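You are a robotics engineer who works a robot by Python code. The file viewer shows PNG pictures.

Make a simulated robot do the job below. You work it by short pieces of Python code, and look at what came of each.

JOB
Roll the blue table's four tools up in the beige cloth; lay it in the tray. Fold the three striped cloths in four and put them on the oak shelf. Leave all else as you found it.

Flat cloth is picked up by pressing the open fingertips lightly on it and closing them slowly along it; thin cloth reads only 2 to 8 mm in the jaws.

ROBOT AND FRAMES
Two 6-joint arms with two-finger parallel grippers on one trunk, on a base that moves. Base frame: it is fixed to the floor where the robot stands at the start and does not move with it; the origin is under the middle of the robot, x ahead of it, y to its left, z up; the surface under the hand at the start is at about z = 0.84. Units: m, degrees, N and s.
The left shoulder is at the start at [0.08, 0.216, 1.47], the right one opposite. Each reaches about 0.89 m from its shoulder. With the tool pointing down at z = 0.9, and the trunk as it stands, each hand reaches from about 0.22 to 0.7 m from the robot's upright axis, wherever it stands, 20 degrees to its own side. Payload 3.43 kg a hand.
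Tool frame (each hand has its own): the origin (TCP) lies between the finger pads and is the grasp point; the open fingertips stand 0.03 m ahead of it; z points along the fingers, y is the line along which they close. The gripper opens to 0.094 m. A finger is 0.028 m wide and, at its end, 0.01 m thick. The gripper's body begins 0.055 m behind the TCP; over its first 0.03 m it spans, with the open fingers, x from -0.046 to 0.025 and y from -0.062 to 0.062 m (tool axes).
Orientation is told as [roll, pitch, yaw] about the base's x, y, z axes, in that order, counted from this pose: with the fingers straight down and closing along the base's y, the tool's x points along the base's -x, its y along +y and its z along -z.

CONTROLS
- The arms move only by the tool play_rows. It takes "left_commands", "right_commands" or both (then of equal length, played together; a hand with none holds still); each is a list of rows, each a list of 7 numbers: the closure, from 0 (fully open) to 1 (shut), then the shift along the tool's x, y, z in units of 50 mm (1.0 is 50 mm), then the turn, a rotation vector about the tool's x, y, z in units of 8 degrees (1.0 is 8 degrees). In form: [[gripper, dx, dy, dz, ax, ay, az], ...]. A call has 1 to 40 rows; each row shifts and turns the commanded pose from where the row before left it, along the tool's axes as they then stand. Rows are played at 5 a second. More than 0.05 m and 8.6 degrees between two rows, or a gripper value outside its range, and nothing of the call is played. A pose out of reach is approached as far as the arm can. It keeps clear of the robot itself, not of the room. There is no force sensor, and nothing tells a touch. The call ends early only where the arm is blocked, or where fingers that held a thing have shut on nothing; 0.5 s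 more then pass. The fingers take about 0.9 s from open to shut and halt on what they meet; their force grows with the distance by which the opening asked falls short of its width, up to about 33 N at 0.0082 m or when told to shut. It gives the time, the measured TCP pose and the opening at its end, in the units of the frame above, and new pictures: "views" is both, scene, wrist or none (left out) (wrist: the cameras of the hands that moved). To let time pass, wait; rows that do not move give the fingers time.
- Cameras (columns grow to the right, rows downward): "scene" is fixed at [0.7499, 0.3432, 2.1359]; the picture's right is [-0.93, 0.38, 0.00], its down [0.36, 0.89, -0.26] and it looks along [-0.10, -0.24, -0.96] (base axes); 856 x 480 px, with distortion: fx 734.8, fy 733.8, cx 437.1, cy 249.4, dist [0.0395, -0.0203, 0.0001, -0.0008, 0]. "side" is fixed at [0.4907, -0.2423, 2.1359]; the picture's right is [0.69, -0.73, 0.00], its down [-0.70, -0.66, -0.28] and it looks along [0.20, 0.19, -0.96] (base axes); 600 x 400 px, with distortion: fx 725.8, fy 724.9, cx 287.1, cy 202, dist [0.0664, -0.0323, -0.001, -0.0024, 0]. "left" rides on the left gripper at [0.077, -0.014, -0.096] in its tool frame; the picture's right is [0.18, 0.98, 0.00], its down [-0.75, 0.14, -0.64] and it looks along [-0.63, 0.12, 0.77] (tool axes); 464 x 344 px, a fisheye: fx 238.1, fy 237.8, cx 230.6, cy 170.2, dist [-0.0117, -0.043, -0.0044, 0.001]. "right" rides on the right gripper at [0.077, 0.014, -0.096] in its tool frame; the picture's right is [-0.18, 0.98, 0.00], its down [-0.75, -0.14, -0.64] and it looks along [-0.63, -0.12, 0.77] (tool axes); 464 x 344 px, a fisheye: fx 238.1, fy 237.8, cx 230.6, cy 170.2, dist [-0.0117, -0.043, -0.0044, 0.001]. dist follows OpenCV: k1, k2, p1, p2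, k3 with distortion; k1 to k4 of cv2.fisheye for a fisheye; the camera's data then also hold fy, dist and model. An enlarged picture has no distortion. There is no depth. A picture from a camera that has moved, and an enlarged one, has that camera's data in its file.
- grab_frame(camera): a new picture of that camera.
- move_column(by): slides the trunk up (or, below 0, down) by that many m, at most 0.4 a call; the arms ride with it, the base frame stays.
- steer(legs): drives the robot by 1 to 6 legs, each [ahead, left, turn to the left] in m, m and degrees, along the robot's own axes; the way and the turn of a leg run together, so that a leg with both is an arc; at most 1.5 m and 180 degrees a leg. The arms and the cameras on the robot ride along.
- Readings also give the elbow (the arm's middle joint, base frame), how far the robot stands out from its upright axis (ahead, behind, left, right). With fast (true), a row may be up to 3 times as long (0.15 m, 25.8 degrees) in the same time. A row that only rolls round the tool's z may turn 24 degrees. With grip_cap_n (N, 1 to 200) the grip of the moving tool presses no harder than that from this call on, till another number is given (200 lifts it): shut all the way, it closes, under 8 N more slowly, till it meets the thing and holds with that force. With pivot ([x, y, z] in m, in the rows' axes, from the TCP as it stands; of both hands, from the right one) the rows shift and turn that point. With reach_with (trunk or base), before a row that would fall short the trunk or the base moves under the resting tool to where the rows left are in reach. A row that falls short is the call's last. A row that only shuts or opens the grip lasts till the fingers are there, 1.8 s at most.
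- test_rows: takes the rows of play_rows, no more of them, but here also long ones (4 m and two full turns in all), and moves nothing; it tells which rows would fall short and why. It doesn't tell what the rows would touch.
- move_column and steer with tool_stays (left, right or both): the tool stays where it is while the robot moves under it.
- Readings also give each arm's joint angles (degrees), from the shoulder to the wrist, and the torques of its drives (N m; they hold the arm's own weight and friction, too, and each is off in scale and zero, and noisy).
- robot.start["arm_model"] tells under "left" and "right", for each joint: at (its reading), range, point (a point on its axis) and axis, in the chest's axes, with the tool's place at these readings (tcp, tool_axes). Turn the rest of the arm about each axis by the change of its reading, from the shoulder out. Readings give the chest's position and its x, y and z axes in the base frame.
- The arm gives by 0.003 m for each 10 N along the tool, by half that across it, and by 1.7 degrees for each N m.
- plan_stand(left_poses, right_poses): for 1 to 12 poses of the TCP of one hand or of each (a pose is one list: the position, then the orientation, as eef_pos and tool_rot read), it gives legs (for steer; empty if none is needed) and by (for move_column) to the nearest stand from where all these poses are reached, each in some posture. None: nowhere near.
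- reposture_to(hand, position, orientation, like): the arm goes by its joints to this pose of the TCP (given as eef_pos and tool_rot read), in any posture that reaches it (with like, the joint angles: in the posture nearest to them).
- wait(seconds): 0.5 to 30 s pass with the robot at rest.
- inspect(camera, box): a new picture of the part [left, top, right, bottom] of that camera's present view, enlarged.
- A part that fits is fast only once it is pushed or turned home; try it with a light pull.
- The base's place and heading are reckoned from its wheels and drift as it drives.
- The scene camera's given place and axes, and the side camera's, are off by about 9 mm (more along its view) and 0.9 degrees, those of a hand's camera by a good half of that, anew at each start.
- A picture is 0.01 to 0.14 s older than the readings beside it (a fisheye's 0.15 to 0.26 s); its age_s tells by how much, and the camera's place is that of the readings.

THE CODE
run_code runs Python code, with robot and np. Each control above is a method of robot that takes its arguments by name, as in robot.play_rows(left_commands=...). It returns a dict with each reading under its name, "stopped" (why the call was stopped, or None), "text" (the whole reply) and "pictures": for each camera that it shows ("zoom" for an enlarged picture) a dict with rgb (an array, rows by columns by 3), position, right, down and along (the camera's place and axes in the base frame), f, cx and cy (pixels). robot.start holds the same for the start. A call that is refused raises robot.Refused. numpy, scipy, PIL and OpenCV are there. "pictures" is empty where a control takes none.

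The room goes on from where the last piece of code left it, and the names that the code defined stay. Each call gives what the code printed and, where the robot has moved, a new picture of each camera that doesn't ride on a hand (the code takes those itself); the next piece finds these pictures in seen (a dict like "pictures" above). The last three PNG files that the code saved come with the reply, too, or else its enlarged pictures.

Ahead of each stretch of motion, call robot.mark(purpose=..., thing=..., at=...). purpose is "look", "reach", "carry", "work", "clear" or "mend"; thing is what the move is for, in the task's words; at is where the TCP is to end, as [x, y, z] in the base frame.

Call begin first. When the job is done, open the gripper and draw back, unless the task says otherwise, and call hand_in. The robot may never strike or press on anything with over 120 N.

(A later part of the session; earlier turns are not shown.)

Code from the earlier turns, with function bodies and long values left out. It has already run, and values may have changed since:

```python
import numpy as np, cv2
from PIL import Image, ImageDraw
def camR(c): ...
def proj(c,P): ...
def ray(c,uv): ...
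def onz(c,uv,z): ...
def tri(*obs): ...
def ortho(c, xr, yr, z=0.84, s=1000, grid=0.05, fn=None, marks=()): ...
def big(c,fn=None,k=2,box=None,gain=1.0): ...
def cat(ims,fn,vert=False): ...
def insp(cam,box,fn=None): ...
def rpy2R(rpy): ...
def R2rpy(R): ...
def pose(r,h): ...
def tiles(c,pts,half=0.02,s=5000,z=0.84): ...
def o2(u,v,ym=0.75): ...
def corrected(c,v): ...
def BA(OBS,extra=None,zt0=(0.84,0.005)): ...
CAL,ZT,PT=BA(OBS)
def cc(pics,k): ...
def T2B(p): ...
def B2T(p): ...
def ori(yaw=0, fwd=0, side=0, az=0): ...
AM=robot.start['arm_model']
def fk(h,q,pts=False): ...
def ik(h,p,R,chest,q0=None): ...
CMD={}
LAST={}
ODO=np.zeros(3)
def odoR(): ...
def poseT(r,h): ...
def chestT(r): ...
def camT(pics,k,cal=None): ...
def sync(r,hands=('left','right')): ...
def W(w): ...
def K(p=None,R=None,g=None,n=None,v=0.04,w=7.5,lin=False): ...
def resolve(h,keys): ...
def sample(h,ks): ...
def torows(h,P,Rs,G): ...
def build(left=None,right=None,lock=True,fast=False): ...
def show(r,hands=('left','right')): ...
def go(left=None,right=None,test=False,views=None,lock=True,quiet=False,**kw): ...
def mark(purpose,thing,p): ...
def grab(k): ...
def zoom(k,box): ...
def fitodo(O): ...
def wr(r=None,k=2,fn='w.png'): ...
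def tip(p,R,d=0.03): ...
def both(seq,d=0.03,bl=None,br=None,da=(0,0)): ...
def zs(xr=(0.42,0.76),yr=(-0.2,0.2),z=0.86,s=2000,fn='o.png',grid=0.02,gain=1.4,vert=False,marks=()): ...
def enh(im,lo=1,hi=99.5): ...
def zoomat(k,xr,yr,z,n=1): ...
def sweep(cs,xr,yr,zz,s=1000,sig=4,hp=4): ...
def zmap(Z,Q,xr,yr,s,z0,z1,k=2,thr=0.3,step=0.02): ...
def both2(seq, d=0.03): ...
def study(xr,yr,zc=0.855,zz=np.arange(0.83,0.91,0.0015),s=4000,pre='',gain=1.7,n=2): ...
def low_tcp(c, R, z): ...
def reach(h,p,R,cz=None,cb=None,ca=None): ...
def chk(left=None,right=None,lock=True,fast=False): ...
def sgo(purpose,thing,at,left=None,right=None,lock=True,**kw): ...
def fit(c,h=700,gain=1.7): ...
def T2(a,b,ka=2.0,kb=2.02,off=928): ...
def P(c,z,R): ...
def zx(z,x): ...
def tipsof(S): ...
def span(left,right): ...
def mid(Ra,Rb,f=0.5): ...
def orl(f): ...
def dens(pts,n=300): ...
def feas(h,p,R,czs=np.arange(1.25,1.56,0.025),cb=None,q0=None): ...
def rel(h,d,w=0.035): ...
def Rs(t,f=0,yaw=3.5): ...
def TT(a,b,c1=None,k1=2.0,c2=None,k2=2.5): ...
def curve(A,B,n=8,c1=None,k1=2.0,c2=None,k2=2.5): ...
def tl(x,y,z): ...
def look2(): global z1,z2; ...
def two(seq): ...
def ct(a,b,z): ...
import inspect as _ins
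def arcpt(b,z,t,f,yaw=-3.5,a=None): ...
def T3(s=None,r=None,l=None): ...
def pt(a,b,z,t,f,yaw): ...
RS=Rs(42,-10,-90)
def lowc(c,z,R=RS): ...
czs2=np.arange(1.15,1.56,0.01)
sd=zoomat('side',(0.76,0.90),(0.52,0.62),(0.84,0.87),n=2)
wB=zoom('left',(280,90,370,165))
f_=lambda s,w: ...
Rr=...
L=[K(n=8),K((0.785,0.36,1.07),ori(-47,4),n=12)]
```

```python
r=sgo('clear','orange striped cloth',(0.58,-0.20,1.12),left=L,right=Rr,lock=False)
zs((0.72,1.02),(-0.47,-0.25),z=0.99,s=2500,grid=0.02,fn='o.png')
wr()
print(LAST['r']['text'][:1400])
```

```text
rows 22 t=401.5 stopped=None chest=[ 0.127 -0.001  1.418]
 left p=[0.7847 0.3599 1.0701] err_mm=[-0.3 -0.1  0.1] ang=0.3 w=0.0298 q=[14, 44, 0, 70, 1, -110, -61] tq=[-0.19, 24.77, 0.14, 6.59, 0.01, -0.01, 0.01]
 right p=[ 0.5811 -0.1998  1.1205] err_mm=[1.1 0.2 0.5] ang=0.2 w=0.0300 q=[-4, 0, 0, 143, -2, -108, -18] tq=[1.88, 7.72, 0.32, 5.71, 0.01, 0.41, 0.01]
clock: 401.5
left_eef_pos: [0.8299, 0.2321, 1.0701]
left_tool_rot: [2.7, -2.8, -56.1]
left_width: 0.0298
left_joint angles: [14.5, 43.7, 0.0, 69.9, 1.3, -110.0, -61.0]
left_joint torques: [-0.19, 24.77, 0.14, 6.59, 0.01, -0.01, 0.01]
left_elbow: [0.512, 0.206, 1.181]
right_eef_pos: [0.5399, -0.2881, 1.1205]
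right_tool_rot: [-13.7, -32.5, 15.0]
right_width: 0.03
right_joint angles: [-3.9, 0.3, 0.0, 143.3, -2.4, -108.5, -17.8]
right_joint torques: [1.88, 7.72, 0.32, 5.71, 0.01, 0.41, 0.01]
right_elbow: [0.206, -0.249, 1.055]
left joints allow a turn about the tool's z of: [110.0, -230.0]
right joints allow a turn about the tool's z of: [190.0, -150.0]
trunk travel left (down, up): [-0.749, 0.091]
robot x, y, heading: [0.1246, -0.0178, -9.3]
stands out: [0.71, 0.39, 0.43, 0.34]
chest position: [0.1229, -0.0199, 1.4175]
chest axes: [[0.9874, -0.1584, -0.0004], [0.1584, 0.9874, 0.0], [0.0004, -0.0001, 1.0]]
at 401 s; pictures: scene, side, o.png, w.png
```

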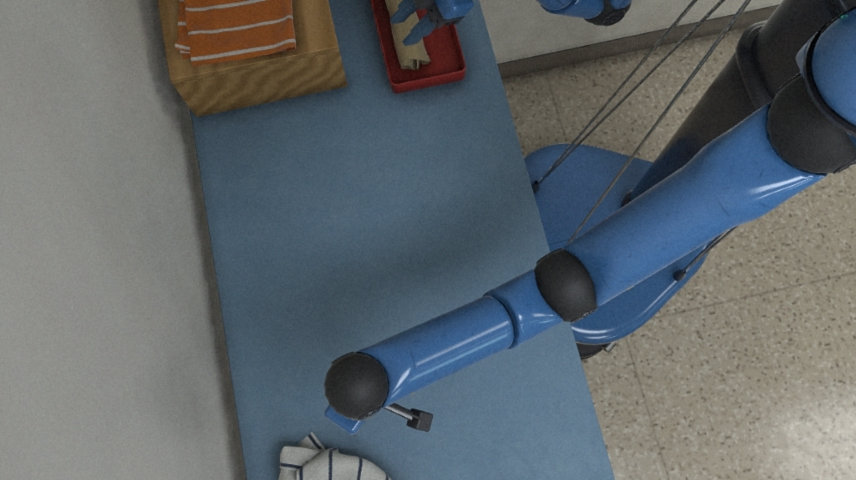

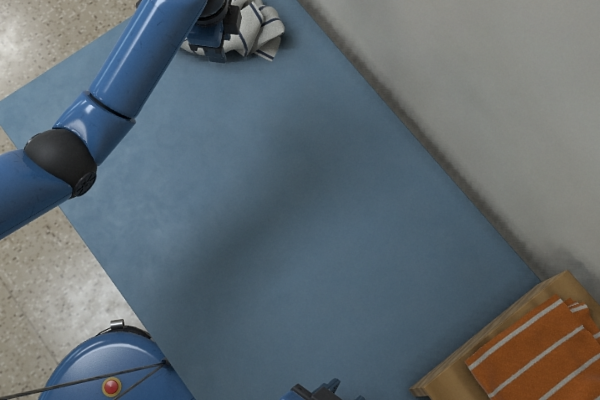

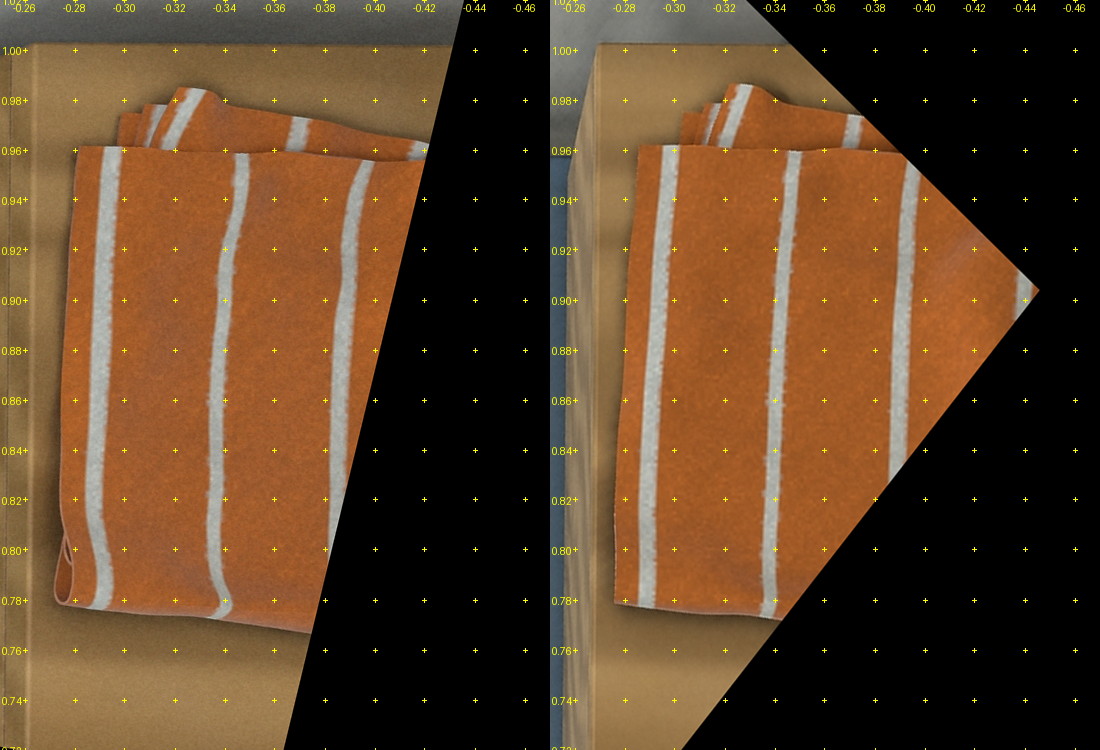

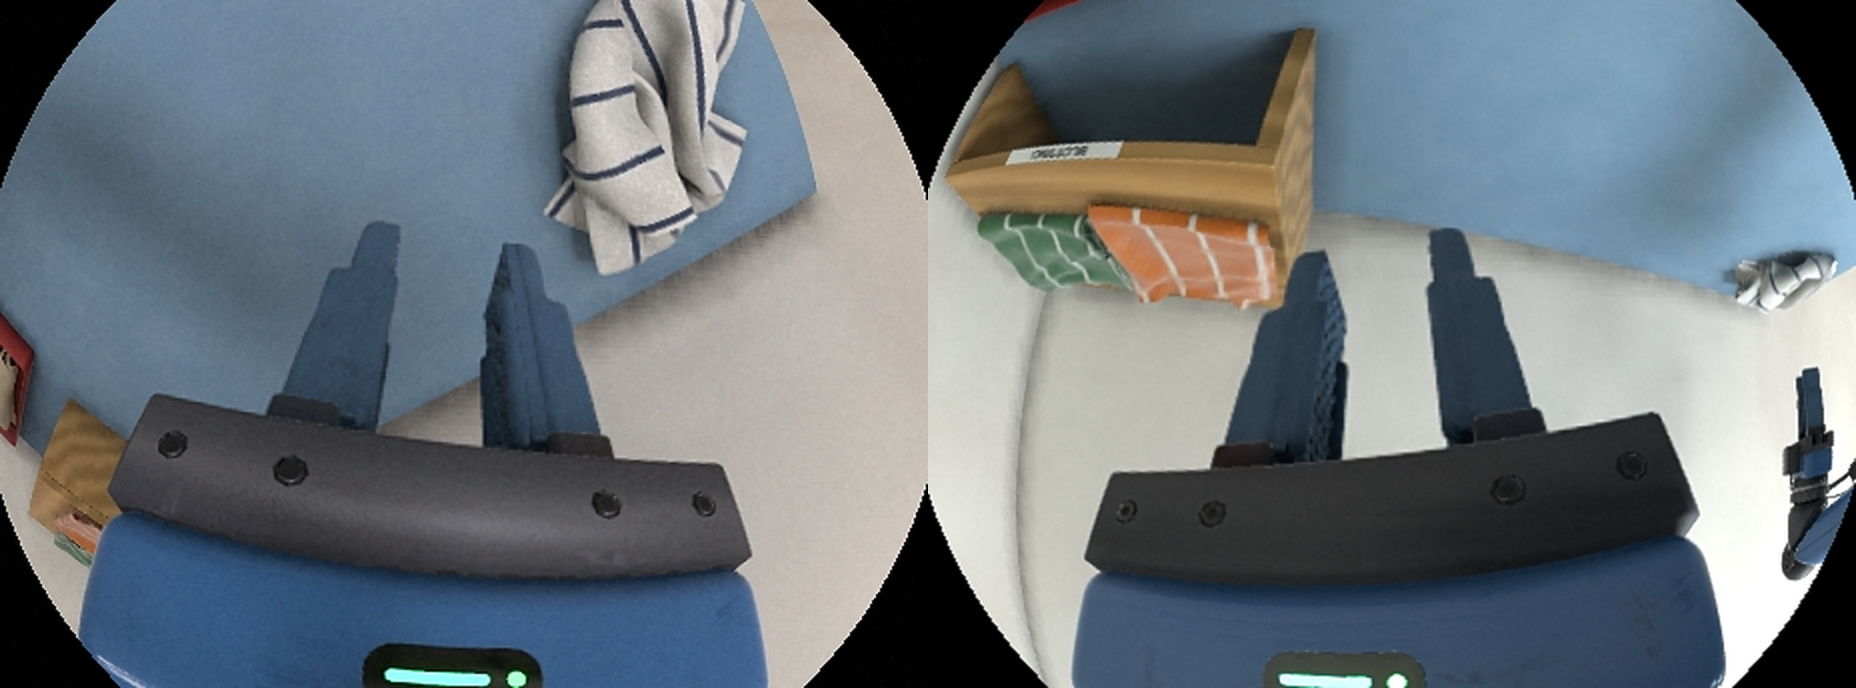

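```python
wPre=zoom('left',(255,0,400,145)); 
mark('reach','white striped cloth, corner',(0.821,0.586,0.871))
r=robot.steer(legs=[[0.0,0.22,0]]); sync(r); show(r); print(r['stopped'])
if r['stopped'] is None:
    r=robot.move_column(by=-0.13); sync(r); show(r)
wr()
wB=zoom('left',(130,20,330,200))
cat([fit(wPre,928,1.1),fit(wB,928,1.1)],'z.png')
```

```text
t=403.5 stopped=None chest=[0.126 0.212 1.418]
 left p=[0.7842 0.5736 1.0712] err_mm=[0. 0. 0.] ang=0.0 w=0.0298 q=[14, 44, 0, 70, 1, -110, -61] tq=[0.12, 24.07, -0.25, 7.0, -0.1, 0.01, 0.03]
 right p=[0.5805 0.0139 1.1199] err_mm=[0. 0. 0.] ang=0.0 w=0.0300 q=[-4, 0, 0, 143, -2, -109, -18] tq=[1.6, 7.09, 0.33, 5.94, 0.11, 0.52, -0.06]
None
t=405.6 stopped=None chest=[0.126 0.216 1.288]
 left p=[0.7846 0.5766 0.941 ] err_mm=[0. 0. 0.] ang=0.0 w=0.0298 q=[14, 44, 0, 70, 1, -110, -61] tq=[-0.22, 24.45, 0.4, 6.43, 0.09, 0.01, -0.03]
 right p=[0.5806 0.0169 0.9911] err_mm=[0. 0. 0.] ang=0.0 w=0.0300 q=[-4, 0, 0, 143, -2, -109, -18] tq=[1.05, 7.07, 0.36, 5.88, -0.09, 0.57, 0.02]
(464, 464) k=2.000
(464, 464) k=2.000
at 406 s; pictures: scene, side, w.png, z.png
```

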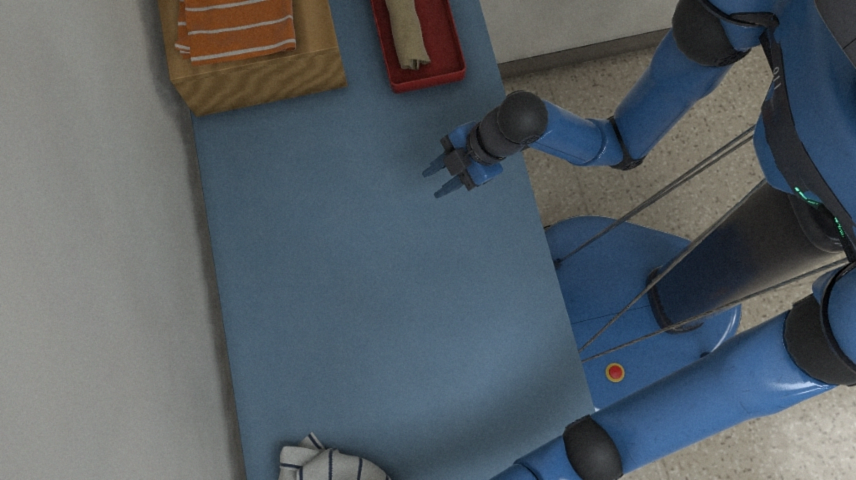

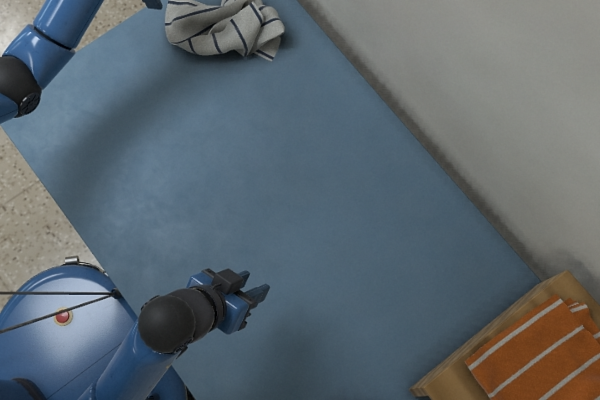

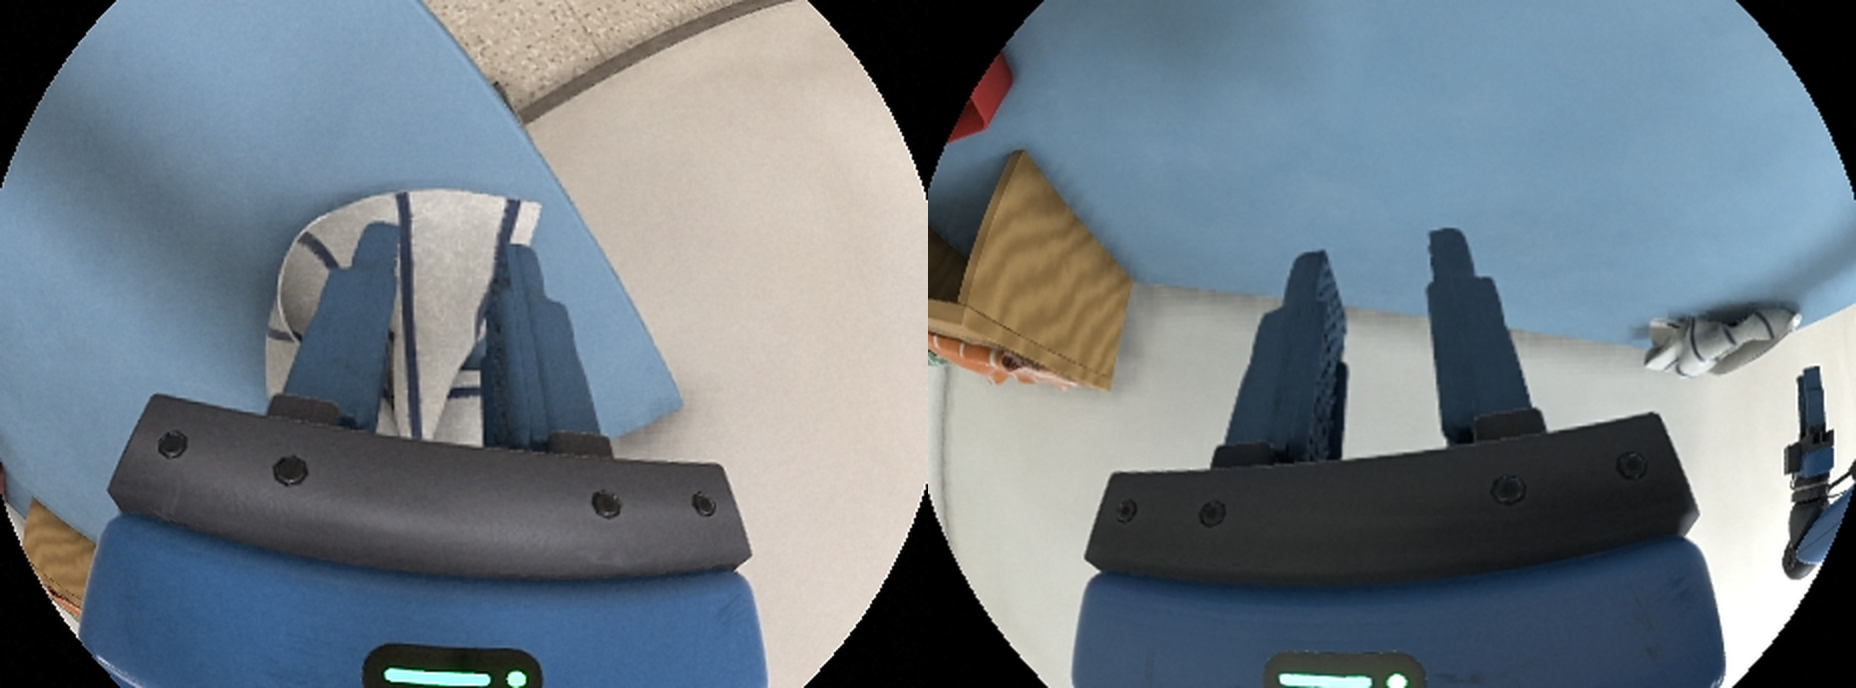

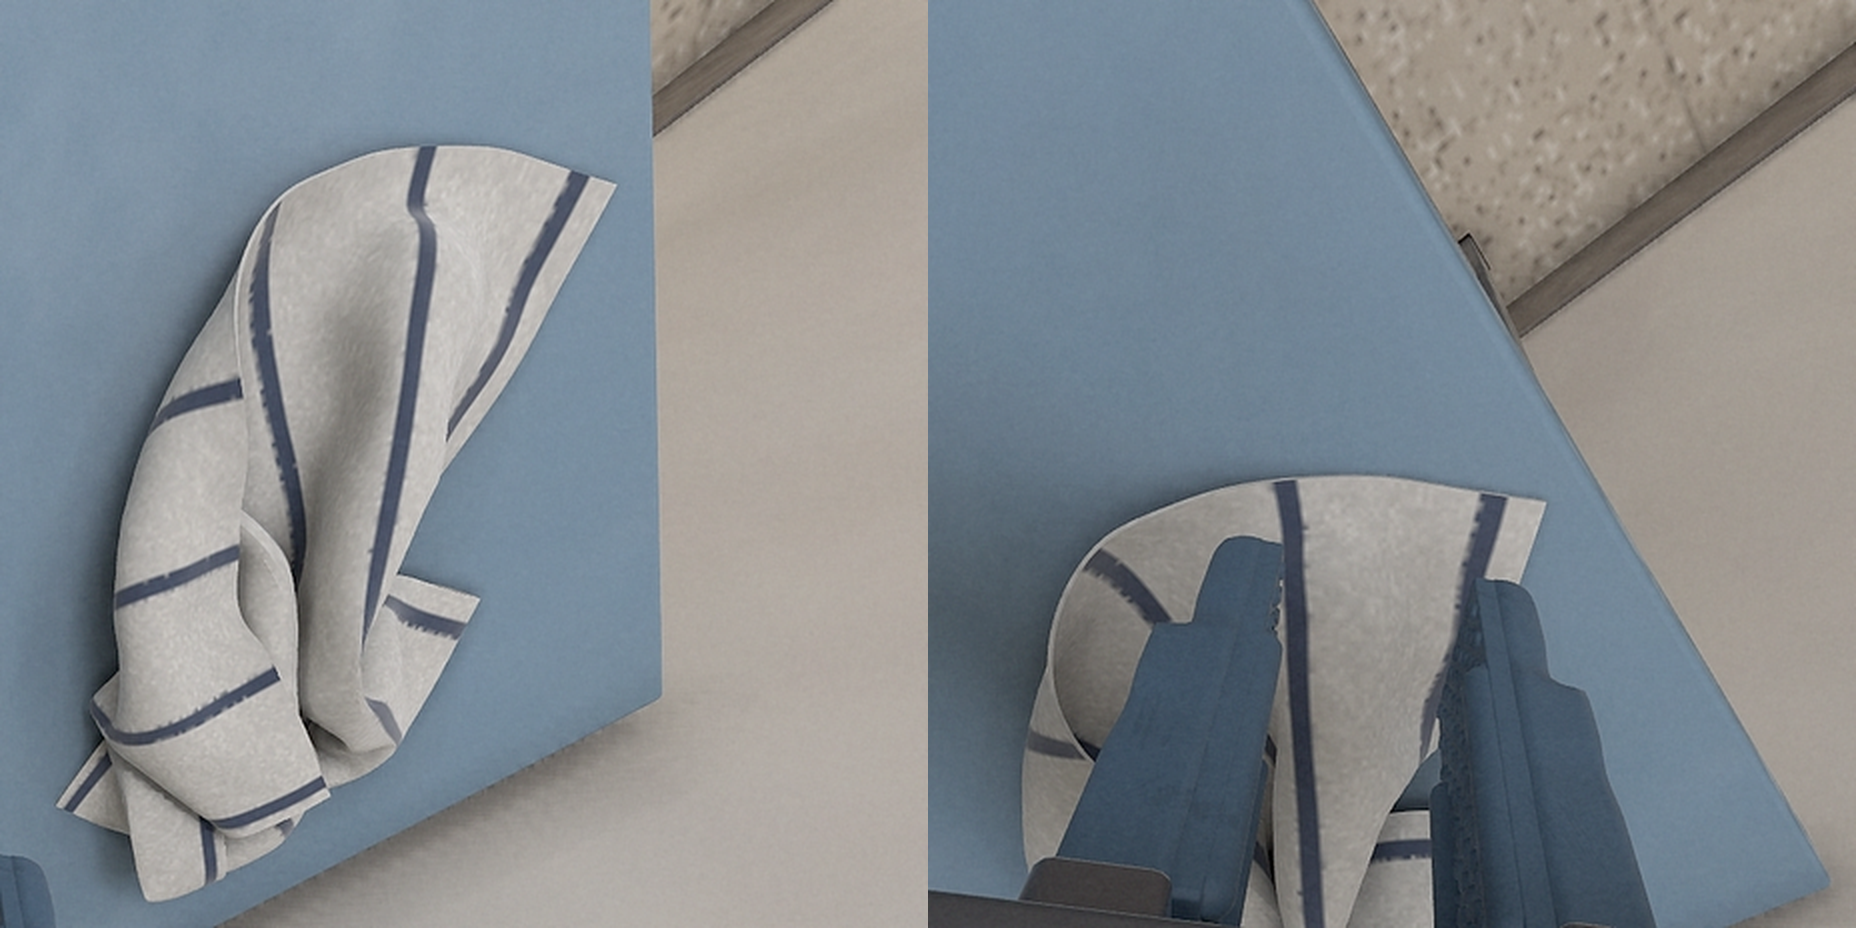

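```python
u=lambda p:(np.array(p,float)+.5)/2-.5
for z in (0.840,):
    print('C1',onz(wPre,u((616,184)),z),onz(wB,u((1546-928,501)),z),onz(sd,u((449,27)),0.838))
    print('s2',onz(wPre,u((428,146)),z),onz(wB,u((1286-928,479)),z),onz(sd,u((391,402)),0.838))
    print('table corner',onz(wPre,u((661,697)),0.838),onz(wB,u((1828-928,886)),0.838))
    print('long edge',onz(wPre,u((540,320)),z),onz(wB,u((1521-928,583)),z))
cR=zoom('right',(0,50,130,220)); 
c=grab('right')
ortho(wB,(0.77,0.87),(0.54,0.63),z=0.840,s=6000,grid=0.01).save('o.png')
zc=zoomat('scene',(0.55,0.65),(-0.03,0.08),(0.95,1.0),n=1); zd=zoomat('side',(0.55,0.65),(-0.03,0.08),(0.95,1.0),n=1)
p,R=poseT(LAST['r'],'right'); w=0.030
pts=[p+0.03*R[:,2]+sx*0.014*R[:,0]+sy*(w/2+k)*R[:,1] for sx in (-1,1) for sy in (-1,1) for k in (0,0.01)]
from PIL import ImageDraw
ims=[]
for cc_ in (zc,zd):
    im=Image.fromarray(np.clip(cc_['rgb']*1.5,0,255).astype(np.uint8)).resize((cc_['rgb'].shape[1]*2,cc_['rgb'].shape[0]*2),Image.LANCZOS); d=ImageDraw.Draw(im)
    for x_,y_ in (proj(cc_,pts)+.5)*2-.5: d.ellipse([x_-3,y_-3,x_+3,y_+3],outline='yellow')
    cx_=int(np.mean((proj(cc_,pts)+.5)*2,0)[0]); ims.append(im.crop((cx_-400,0,cx_+400,790)))
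cat(ims,'z.png')
```

```text
C1 [0.8231 0.6065 0.84  ] [0.8218 0.6048 0.84  ] [0.825  0.6092 0.838 ]
s2 [0.7808 0.5613 0.84  ] [0.7794 0.5586 0.84  ] [0.7823 0.5638 0.838 ]
table corner [1.0216 0.6162 0.838 ] [1.0228 0.6125 0.838 ]
long edge [0.8436 0.5841 0.84  ] [0.8379 0.5883 0.84  ]
at 406 s; pictures: o.png, z.png
```

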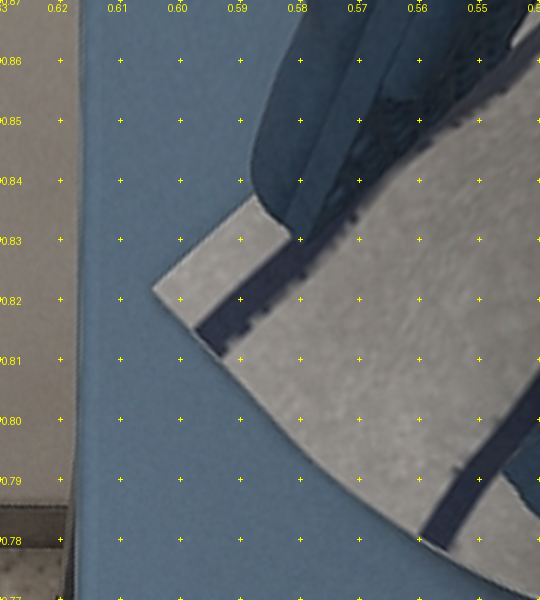

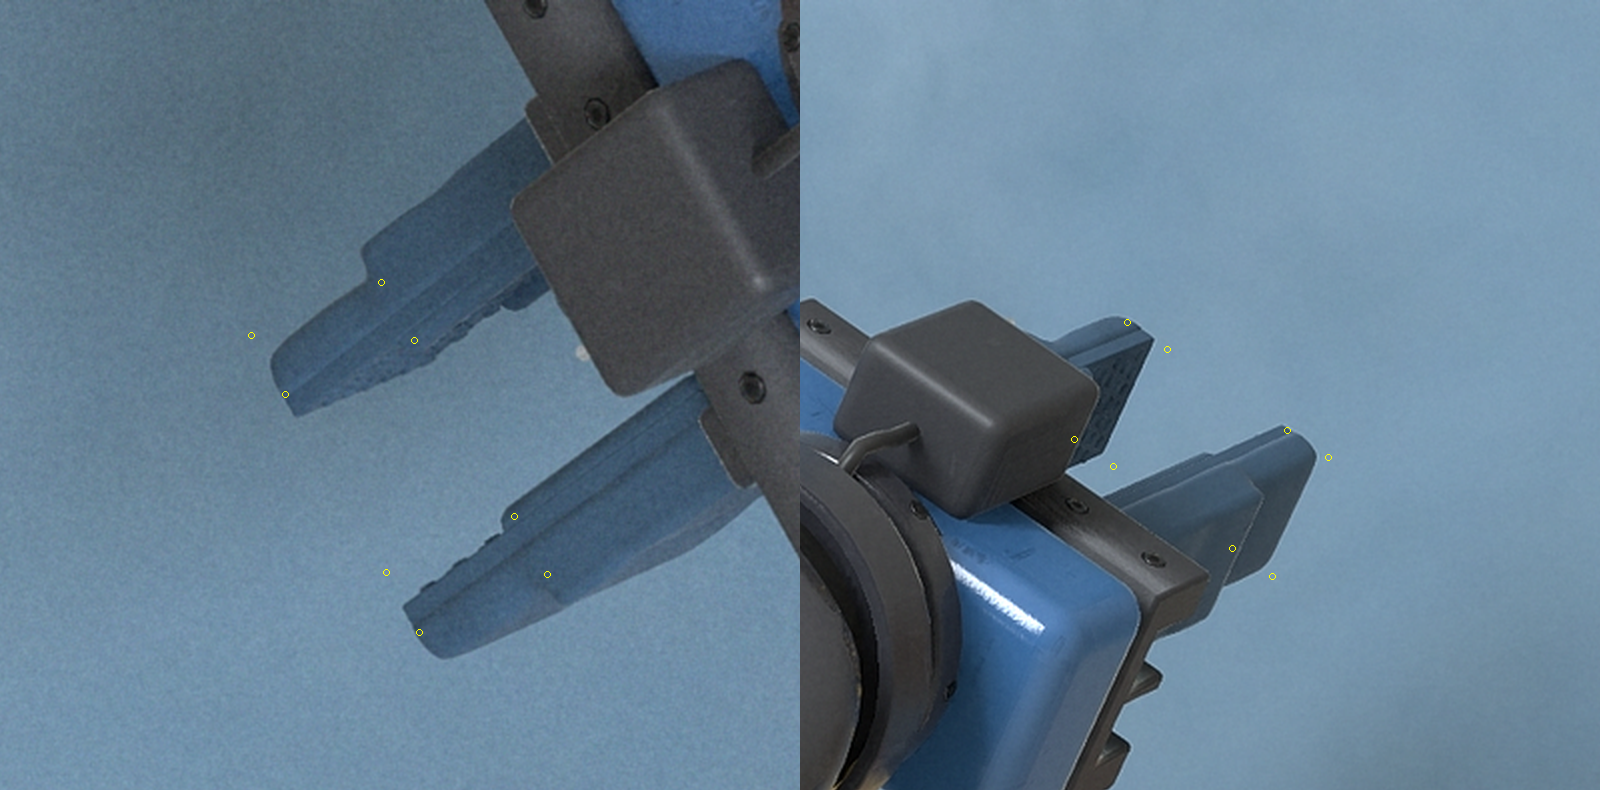

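```python
ODO[:2]+=[0.0010,0.0029]; sync(LAST['r']); show(LAST['r'])
C1=np.array([0.8223,0.6078]); eL=np.array([0.695,-0.719]); eS=np.array([-0.719,-0.695])
cC=C1+0.010*eL+0.019*eS; RC=Rs(0,0,-46)
feas('left',P(cC,0.8395,RC),RC,czs=czs2)
r=sgo('reach','white striped cloth, corner',P(cC,0.8395,RC),left=[K(P(cC+[-0.006,0.002],0.878,RC),RC,n=3),K(P(cC,0.853,RC),RC,n=3)])
wB=zoom('left',(150,40,310,190))
cat([fit(wB,700,1.1),big(grab('left'),k=2,gain=1.1),ortho(wB,(0.77,0.87),(0.54,0.63),z=0.840,s=6000,grid=0.01)],'z.png')
```

```text
t=405.6 stopped=None chest=[0.127 0.219 1.288]
 left p=[0.7856 0.5795 0.941 ] err_mm=[0. 0. 0.] ang=0.0 w=0.0298 q=[14, 44, 0, 70, 1, -110, -61] tq=[-0.22, 24.45, 0.4, 6.43, 0.09, 0.01, -0.03]
 right p=[0.5816 0.0198 0.9911] err_mm=[0. 0. 0.] ang=0.0 w=0.0300 q=[-4, 0, 0, 143, -2, -109, -18] tq=[1.05, 7.07, 0.36, 5.88, -0.09, 0.57, 0.02]
left [0.816 0.587 0.87 ] (np.float64(1.16), np.float64(1.34))
rows 6 t=407.2 stopped=None chest=[0.127 0.218 1.288]
 left p=[0.8153 0.5866 0.8826] err_mm=[-0.3 -0.8 -0.4] ang=0.1 w=0.0298 q=[14, 52, 0, 44, 0, -96, -60] tq=[-0.43, 26.21, 0.4, 7.06, 0.03, -0.09, -0.03]
(464, 464) k=1.509
at 407 s; pictures: scene, side
```

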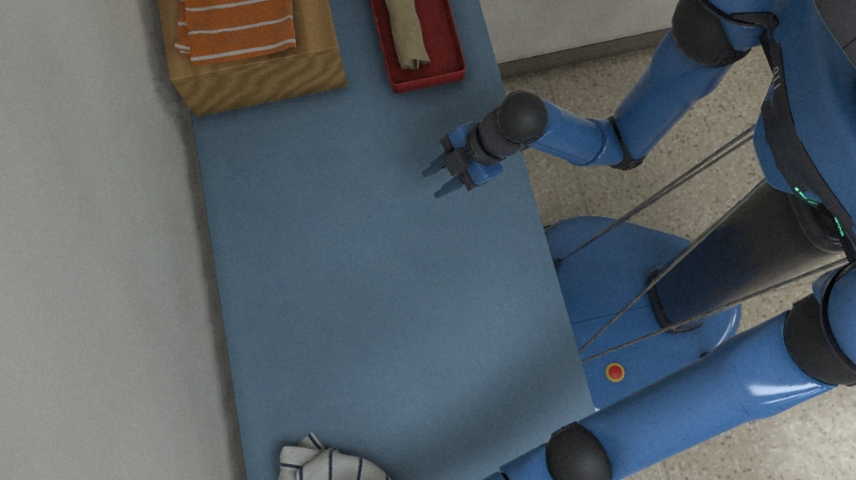

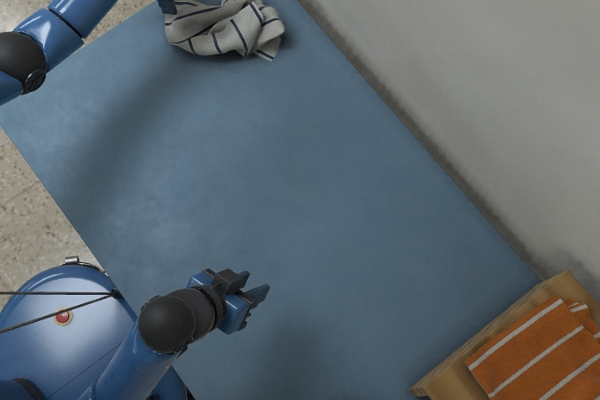

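```python
p,R=poseT(LAST['r'],'left')
mk=[(p+sx*0.014*R[:,0]+sy*(0.015+k)*R[:,1])[:2] for sx in (-1,1) for sy in (-1,1) for k in (0,0.01)]
cat([fit(wB,700,1.1),ortho(wB,(0.77,0.87),(0.54,0.63),z=0.840,s=6000,grid=0.01,marks=mk)],'z.png')
```

```text
(464, 464) k=1.509
at 407 s; pictures: z.png
```

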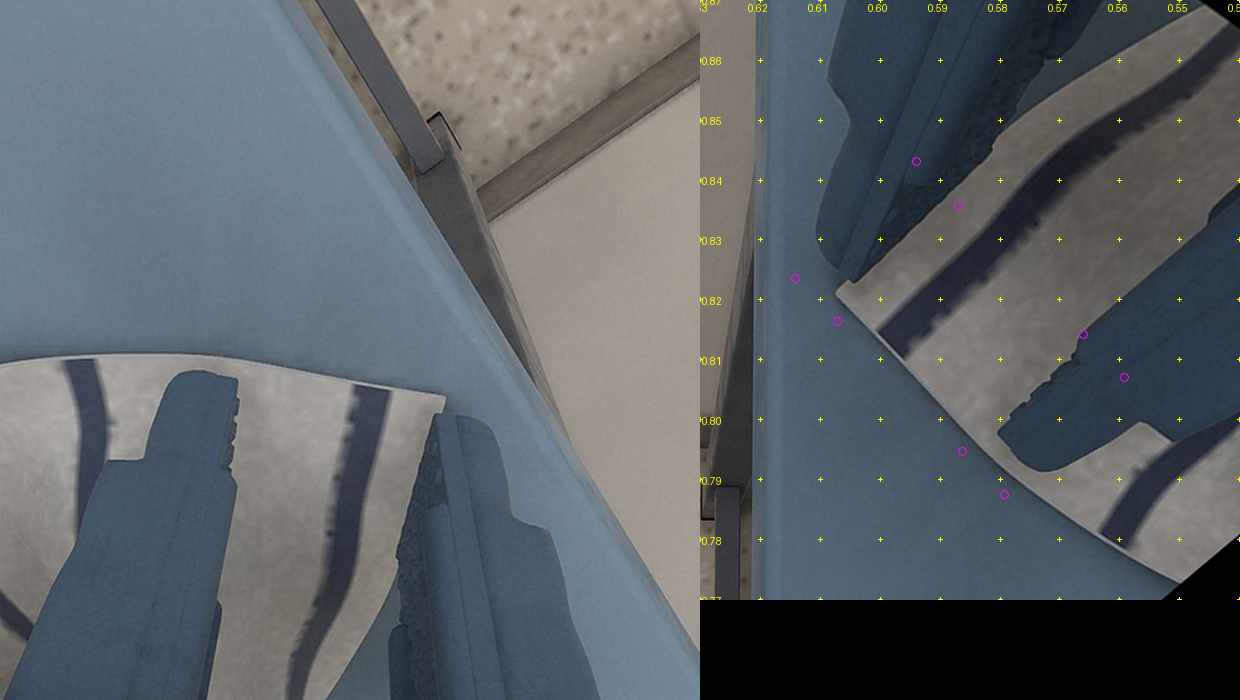

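```python
cC2=cC+0.002*eS+0.002*eL
r=go(left=[K(P(cC2,0.8395,RC),RC,n=3,lin=True),K(n=1)])
dz=poseT(r,'left')[0][2]-CMD['left'][0][2]
wA=zoom('left',(150,40,310,190))
if 0.0008<dz<0.005:
    r=go(left=[K(g=1,n=7,lin=True),K(n=2)])
wB=zoom('left',(150,40,310,190))
cat([fit(wA,700,1.1),fit(wB,700,1.1)],'z.png')
```

```text
rows 4 t=408.2 stopped=None chest=[0.126 0.218 1.288]
 left p=[0.8151 0.5847 0.872 ] err_mm=[-0.4  0.1  2.5] ang=0.2 w=0.0298 q=[14, 52, 0, 42, 0, -94, -60] tq=[-1.37, 22.93, 0.03, 4.67, 0.35, -0.05, 0.01]
rows 9 t=411.6 stopped=None chest=[0.126 0.218 1.288]
 left p=[0.8152 0.5842 0.872 ] err_mm=[-0.4 -0.4  2.5] ang=0.4 w=0.0000 q=[14, 52, 0, 43, 0, -94, -60] tq=[-0.04, 22.14, -0.29, 4.8, -0.07, -0.13, 0.0]
(464, 464) k=1.509
(464, 464) k=1.509
at 412 s; pictures: scene, side, z.png
```

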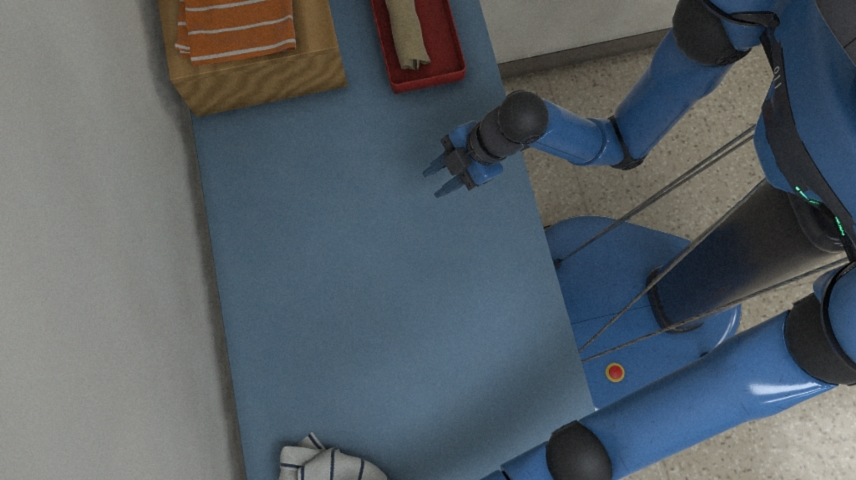

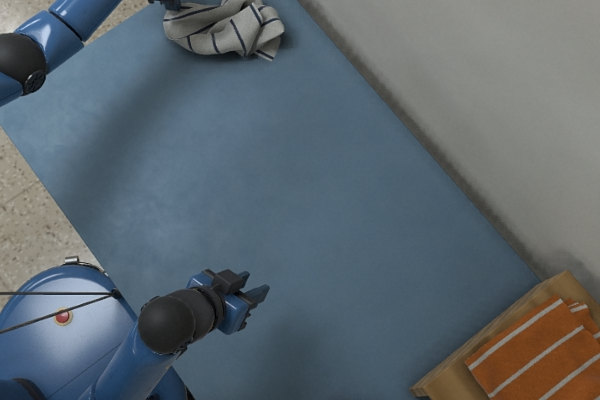

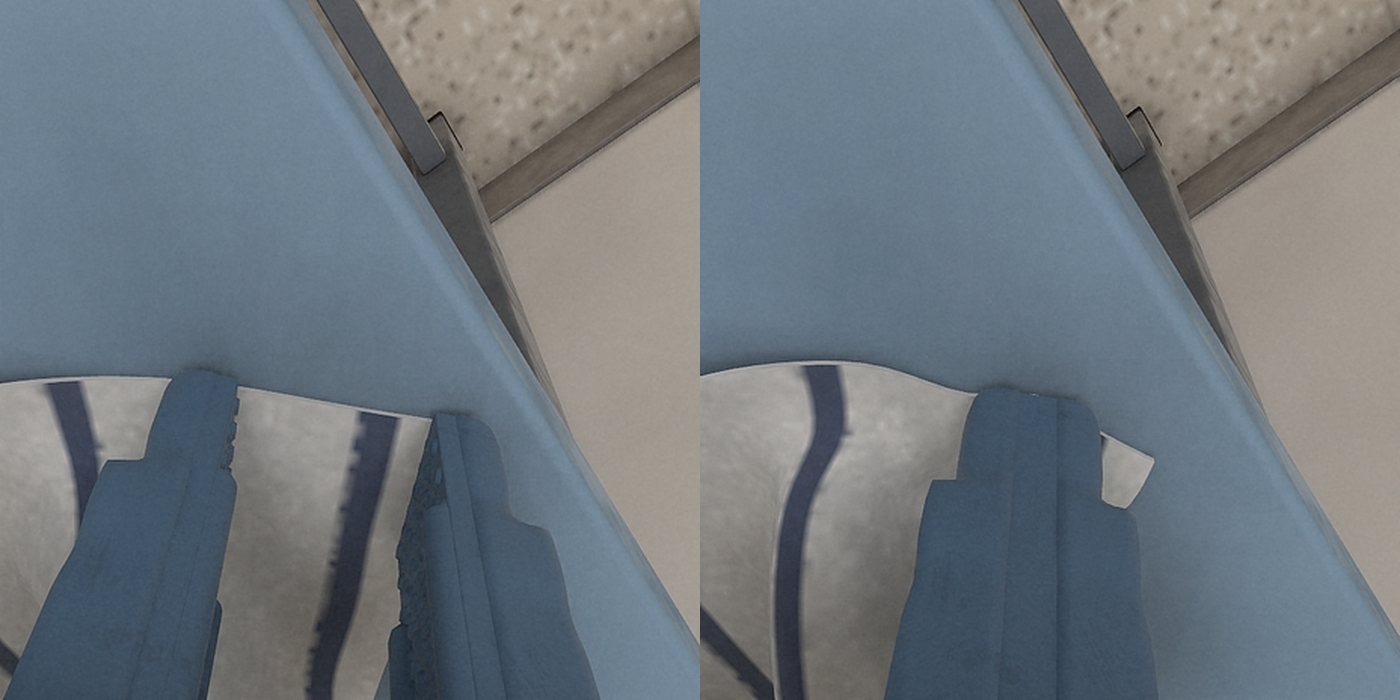

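```python
u2=lambda p:(np.array(p,float)+.5)/1.509-.5
c1=onz(wB,u2((453,458)),0.840); c1b=onz(wB,u2((428,508)),0.840); c1c=onz(wB,u2((270,392)),0.840); print(c1,c1b,c1c)
eL=(c1b-c1)[:2]; eL/=np.linalg.norm(eL); print(np.degrees(np.arctan2(eL[1],eL[0])), np.degrees(np.arctan2(*(c1c-c1)[1::-1])))
for t in (-2.3,-6): feas('left',*pt(0.818,0.585,0.839,t,0,-52),czs=czs2)
```

```text
[0.8267 0.6024 0.84  ] [0.8328 0.5936 0.84  ] [0.7996 0.5851 0.84  ]
-55.34428153806272 -147.56655856675235
left [0.819 0.586 0.869] (np.float64(1.15), np.float64(1.31))
left [0.82  0.587 0.869] (np.float64(1.15), np.float64(1.27))
at 412 s; pictures: none, as the robot has not moved
```

```python
YC=-56; eS=np.array([np.sin(np.radians(YC)),-np.cos(np.radians(YC))]); eL=np.array([np.cos(np.radians(YC)),np.sin(np.radians(YC))])
C1=c1[:2].copy(); cC=C1+0.012*eL+0.012*eS
r=sgo('mend','white striped cloth, corner',pt(*cC,0.839,-2.3,0,YC)[0],left=[K(P(cC2,0.849,RC),RC,n=1,lin=True),K(*pt(*cC,0.850,-2.3,0,YC),g=W(0.033),n=3),K(n=1)])
wB=zoom('left',(150,40,310,190))
p,R=poseT(LAST['r'],'left'); p=p+0.03*R[:,2]
mk=[(p+sx*0.014*R[:,0]+sy*(0.0165+k)*R[:,1])[:2] for sx in (-1,1) for sy in (-1,1) for k in (0,0.01)]
cat([fit(wB,700,1.1),ortho(wB,(0.77,0.87),(0.54,0.63),z=0.840,s=6000,grid=0.01,marks=mk)],'z.png')
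```

```text
rows 5 t=412.8 stopped=None chest=[0.127 0.219 1.288]
 left p=[0.8237 0.5862 0.88  ] err_mm=[-0.8 -0.3  0. ] ang=0.1 w=0.0334 q=[14, 58, 0, 32, 1, -92, -70] tq=[-0.44, 27.33, -0.33, 6.58, -0.03, -0.16, 0.03]
(464, 464) k=1.509
at 413 s; pictures: scene, side, z.png
```

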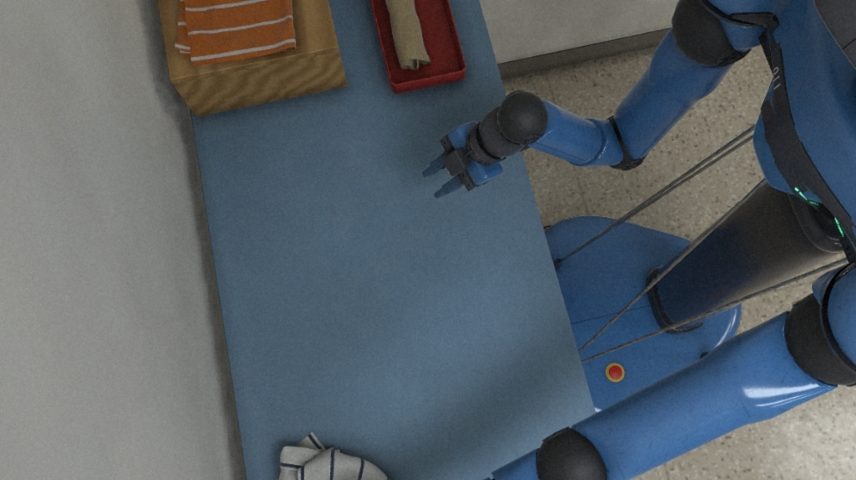

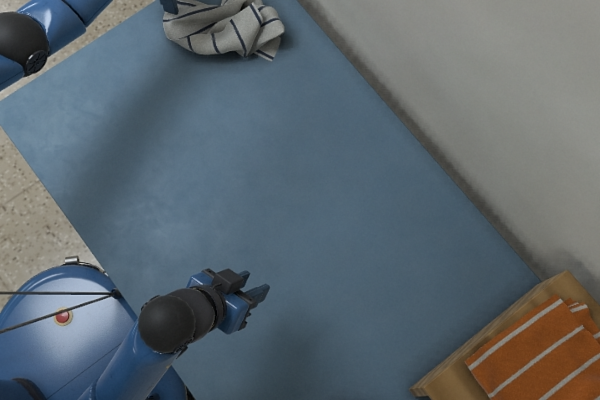

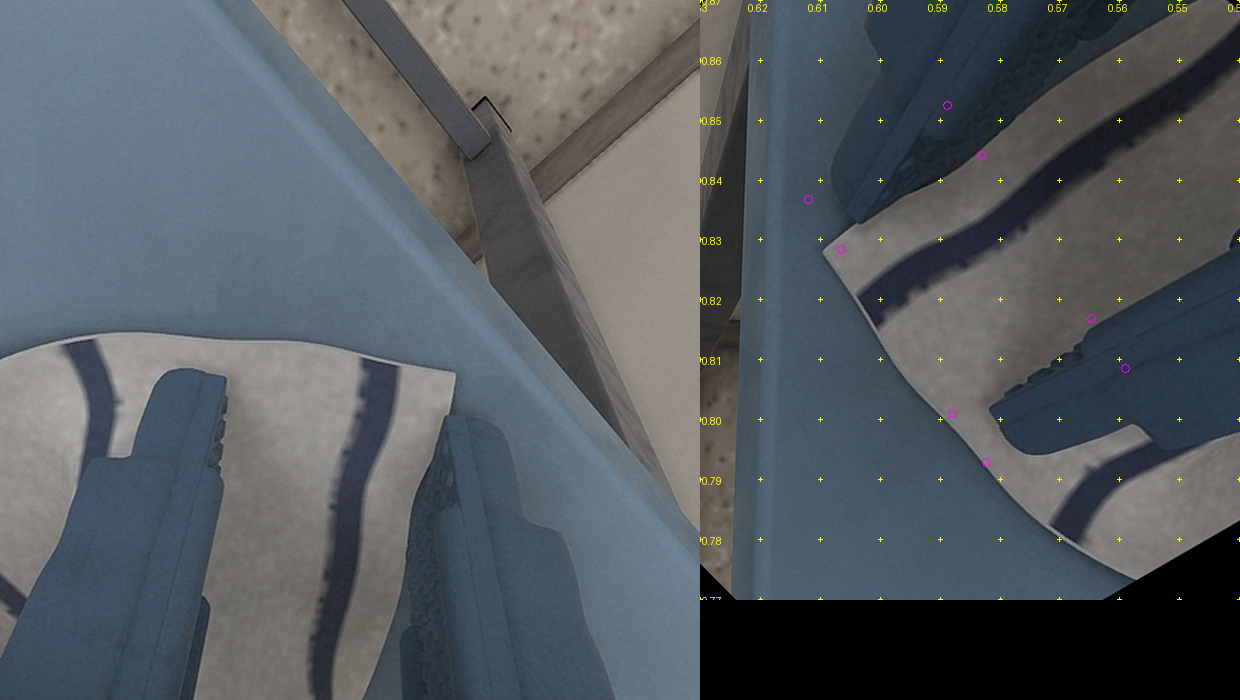

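```python
cC=cC-0.0052*eS+0.001*eL
L=[K(*pt(*cC,0.847,-2.3,0,YC),n=1,lin=True),K(*pt(*cC,0.8378,-2.3,0,YC),n=3,lin=True),K(n=1)]
L2=[K(*pt(*(cC+0.014*eS),0.838,-5.5,0,YC),g=1,n=8,lin=True),K(n=2)]
print(chk(L+L2))
r=go(left=L)
wA=zoom('left',(150,40,310,190)); fit(wA,700,1.1).save('z.png')
```

```text
True
rows 5 t=413.8 stopped=None chest=[0.125 0.218 1.288]
 left p=[0.8288 0.5879 0.8713] err_mm=[-0.6 -0.6  3.5] ang=0.3 w=0.0332 q=[14, 64, 0, 17, 1, -83, -70] tq=[-0.46, 23.55, -0.03, 5.61, 0.06, 0.16, 0.02]
(464, 464) k=1.509
at 414 s; pictures: scene, side, z.png
```

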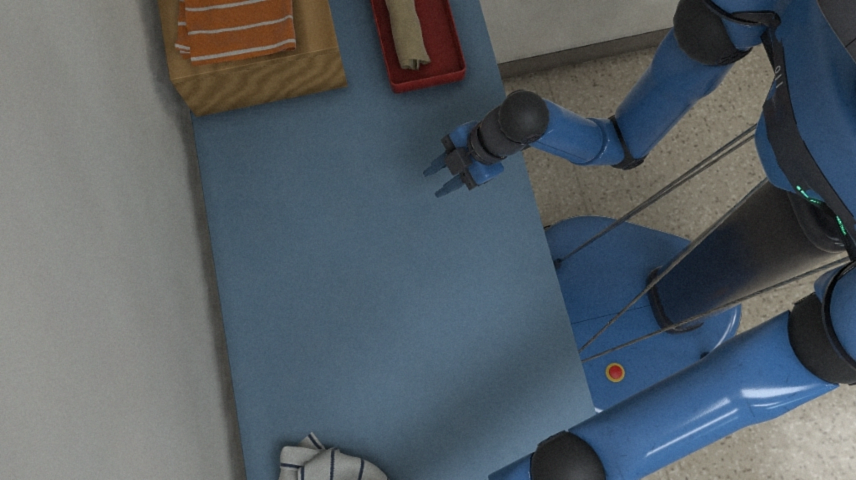

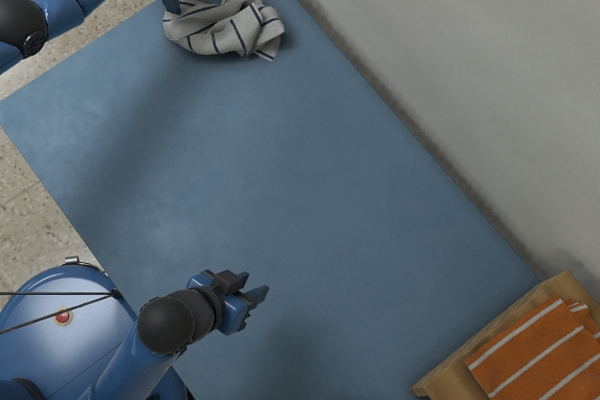

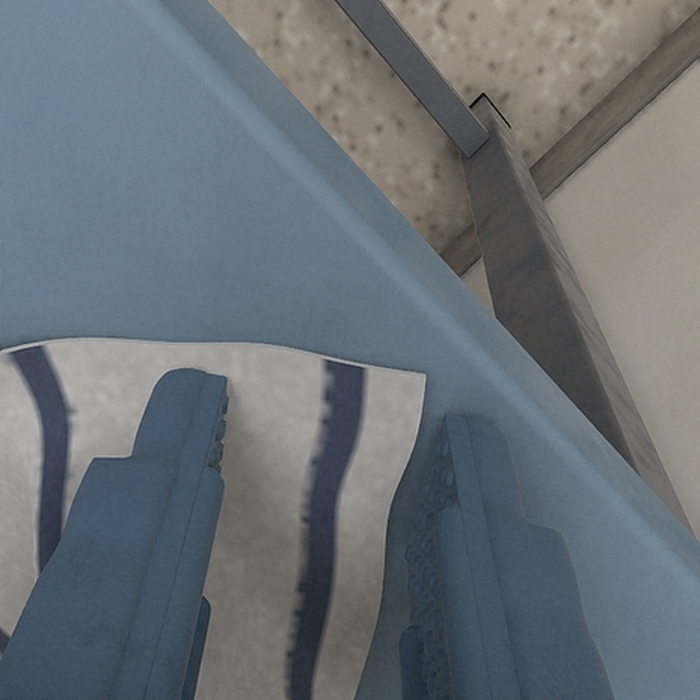

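```python
r=go(left=L2)
wB=zoom('left',(150,40,310,190))
cat([fit(wB,700,1.1),big(grab('left'),k=2,gain=1.1)],'z.png')
```

```text
rows 10 t=415.9 stopped=None chest=[0.126 0.218 1.287]
 left p=[0.82   0.5816 0.8715] err_mm=[0.8 0.  3.6] ang=0.6 w=0.0026 q=[14, 62, 0, 22, 2, -88, -70] tq=[-0.53, 22.86, 0.07, 4.05, 0.28, -0.37, -0.03]
(464, 464) k=1.509
at 416 s; pictures: scene, side, z.png
```

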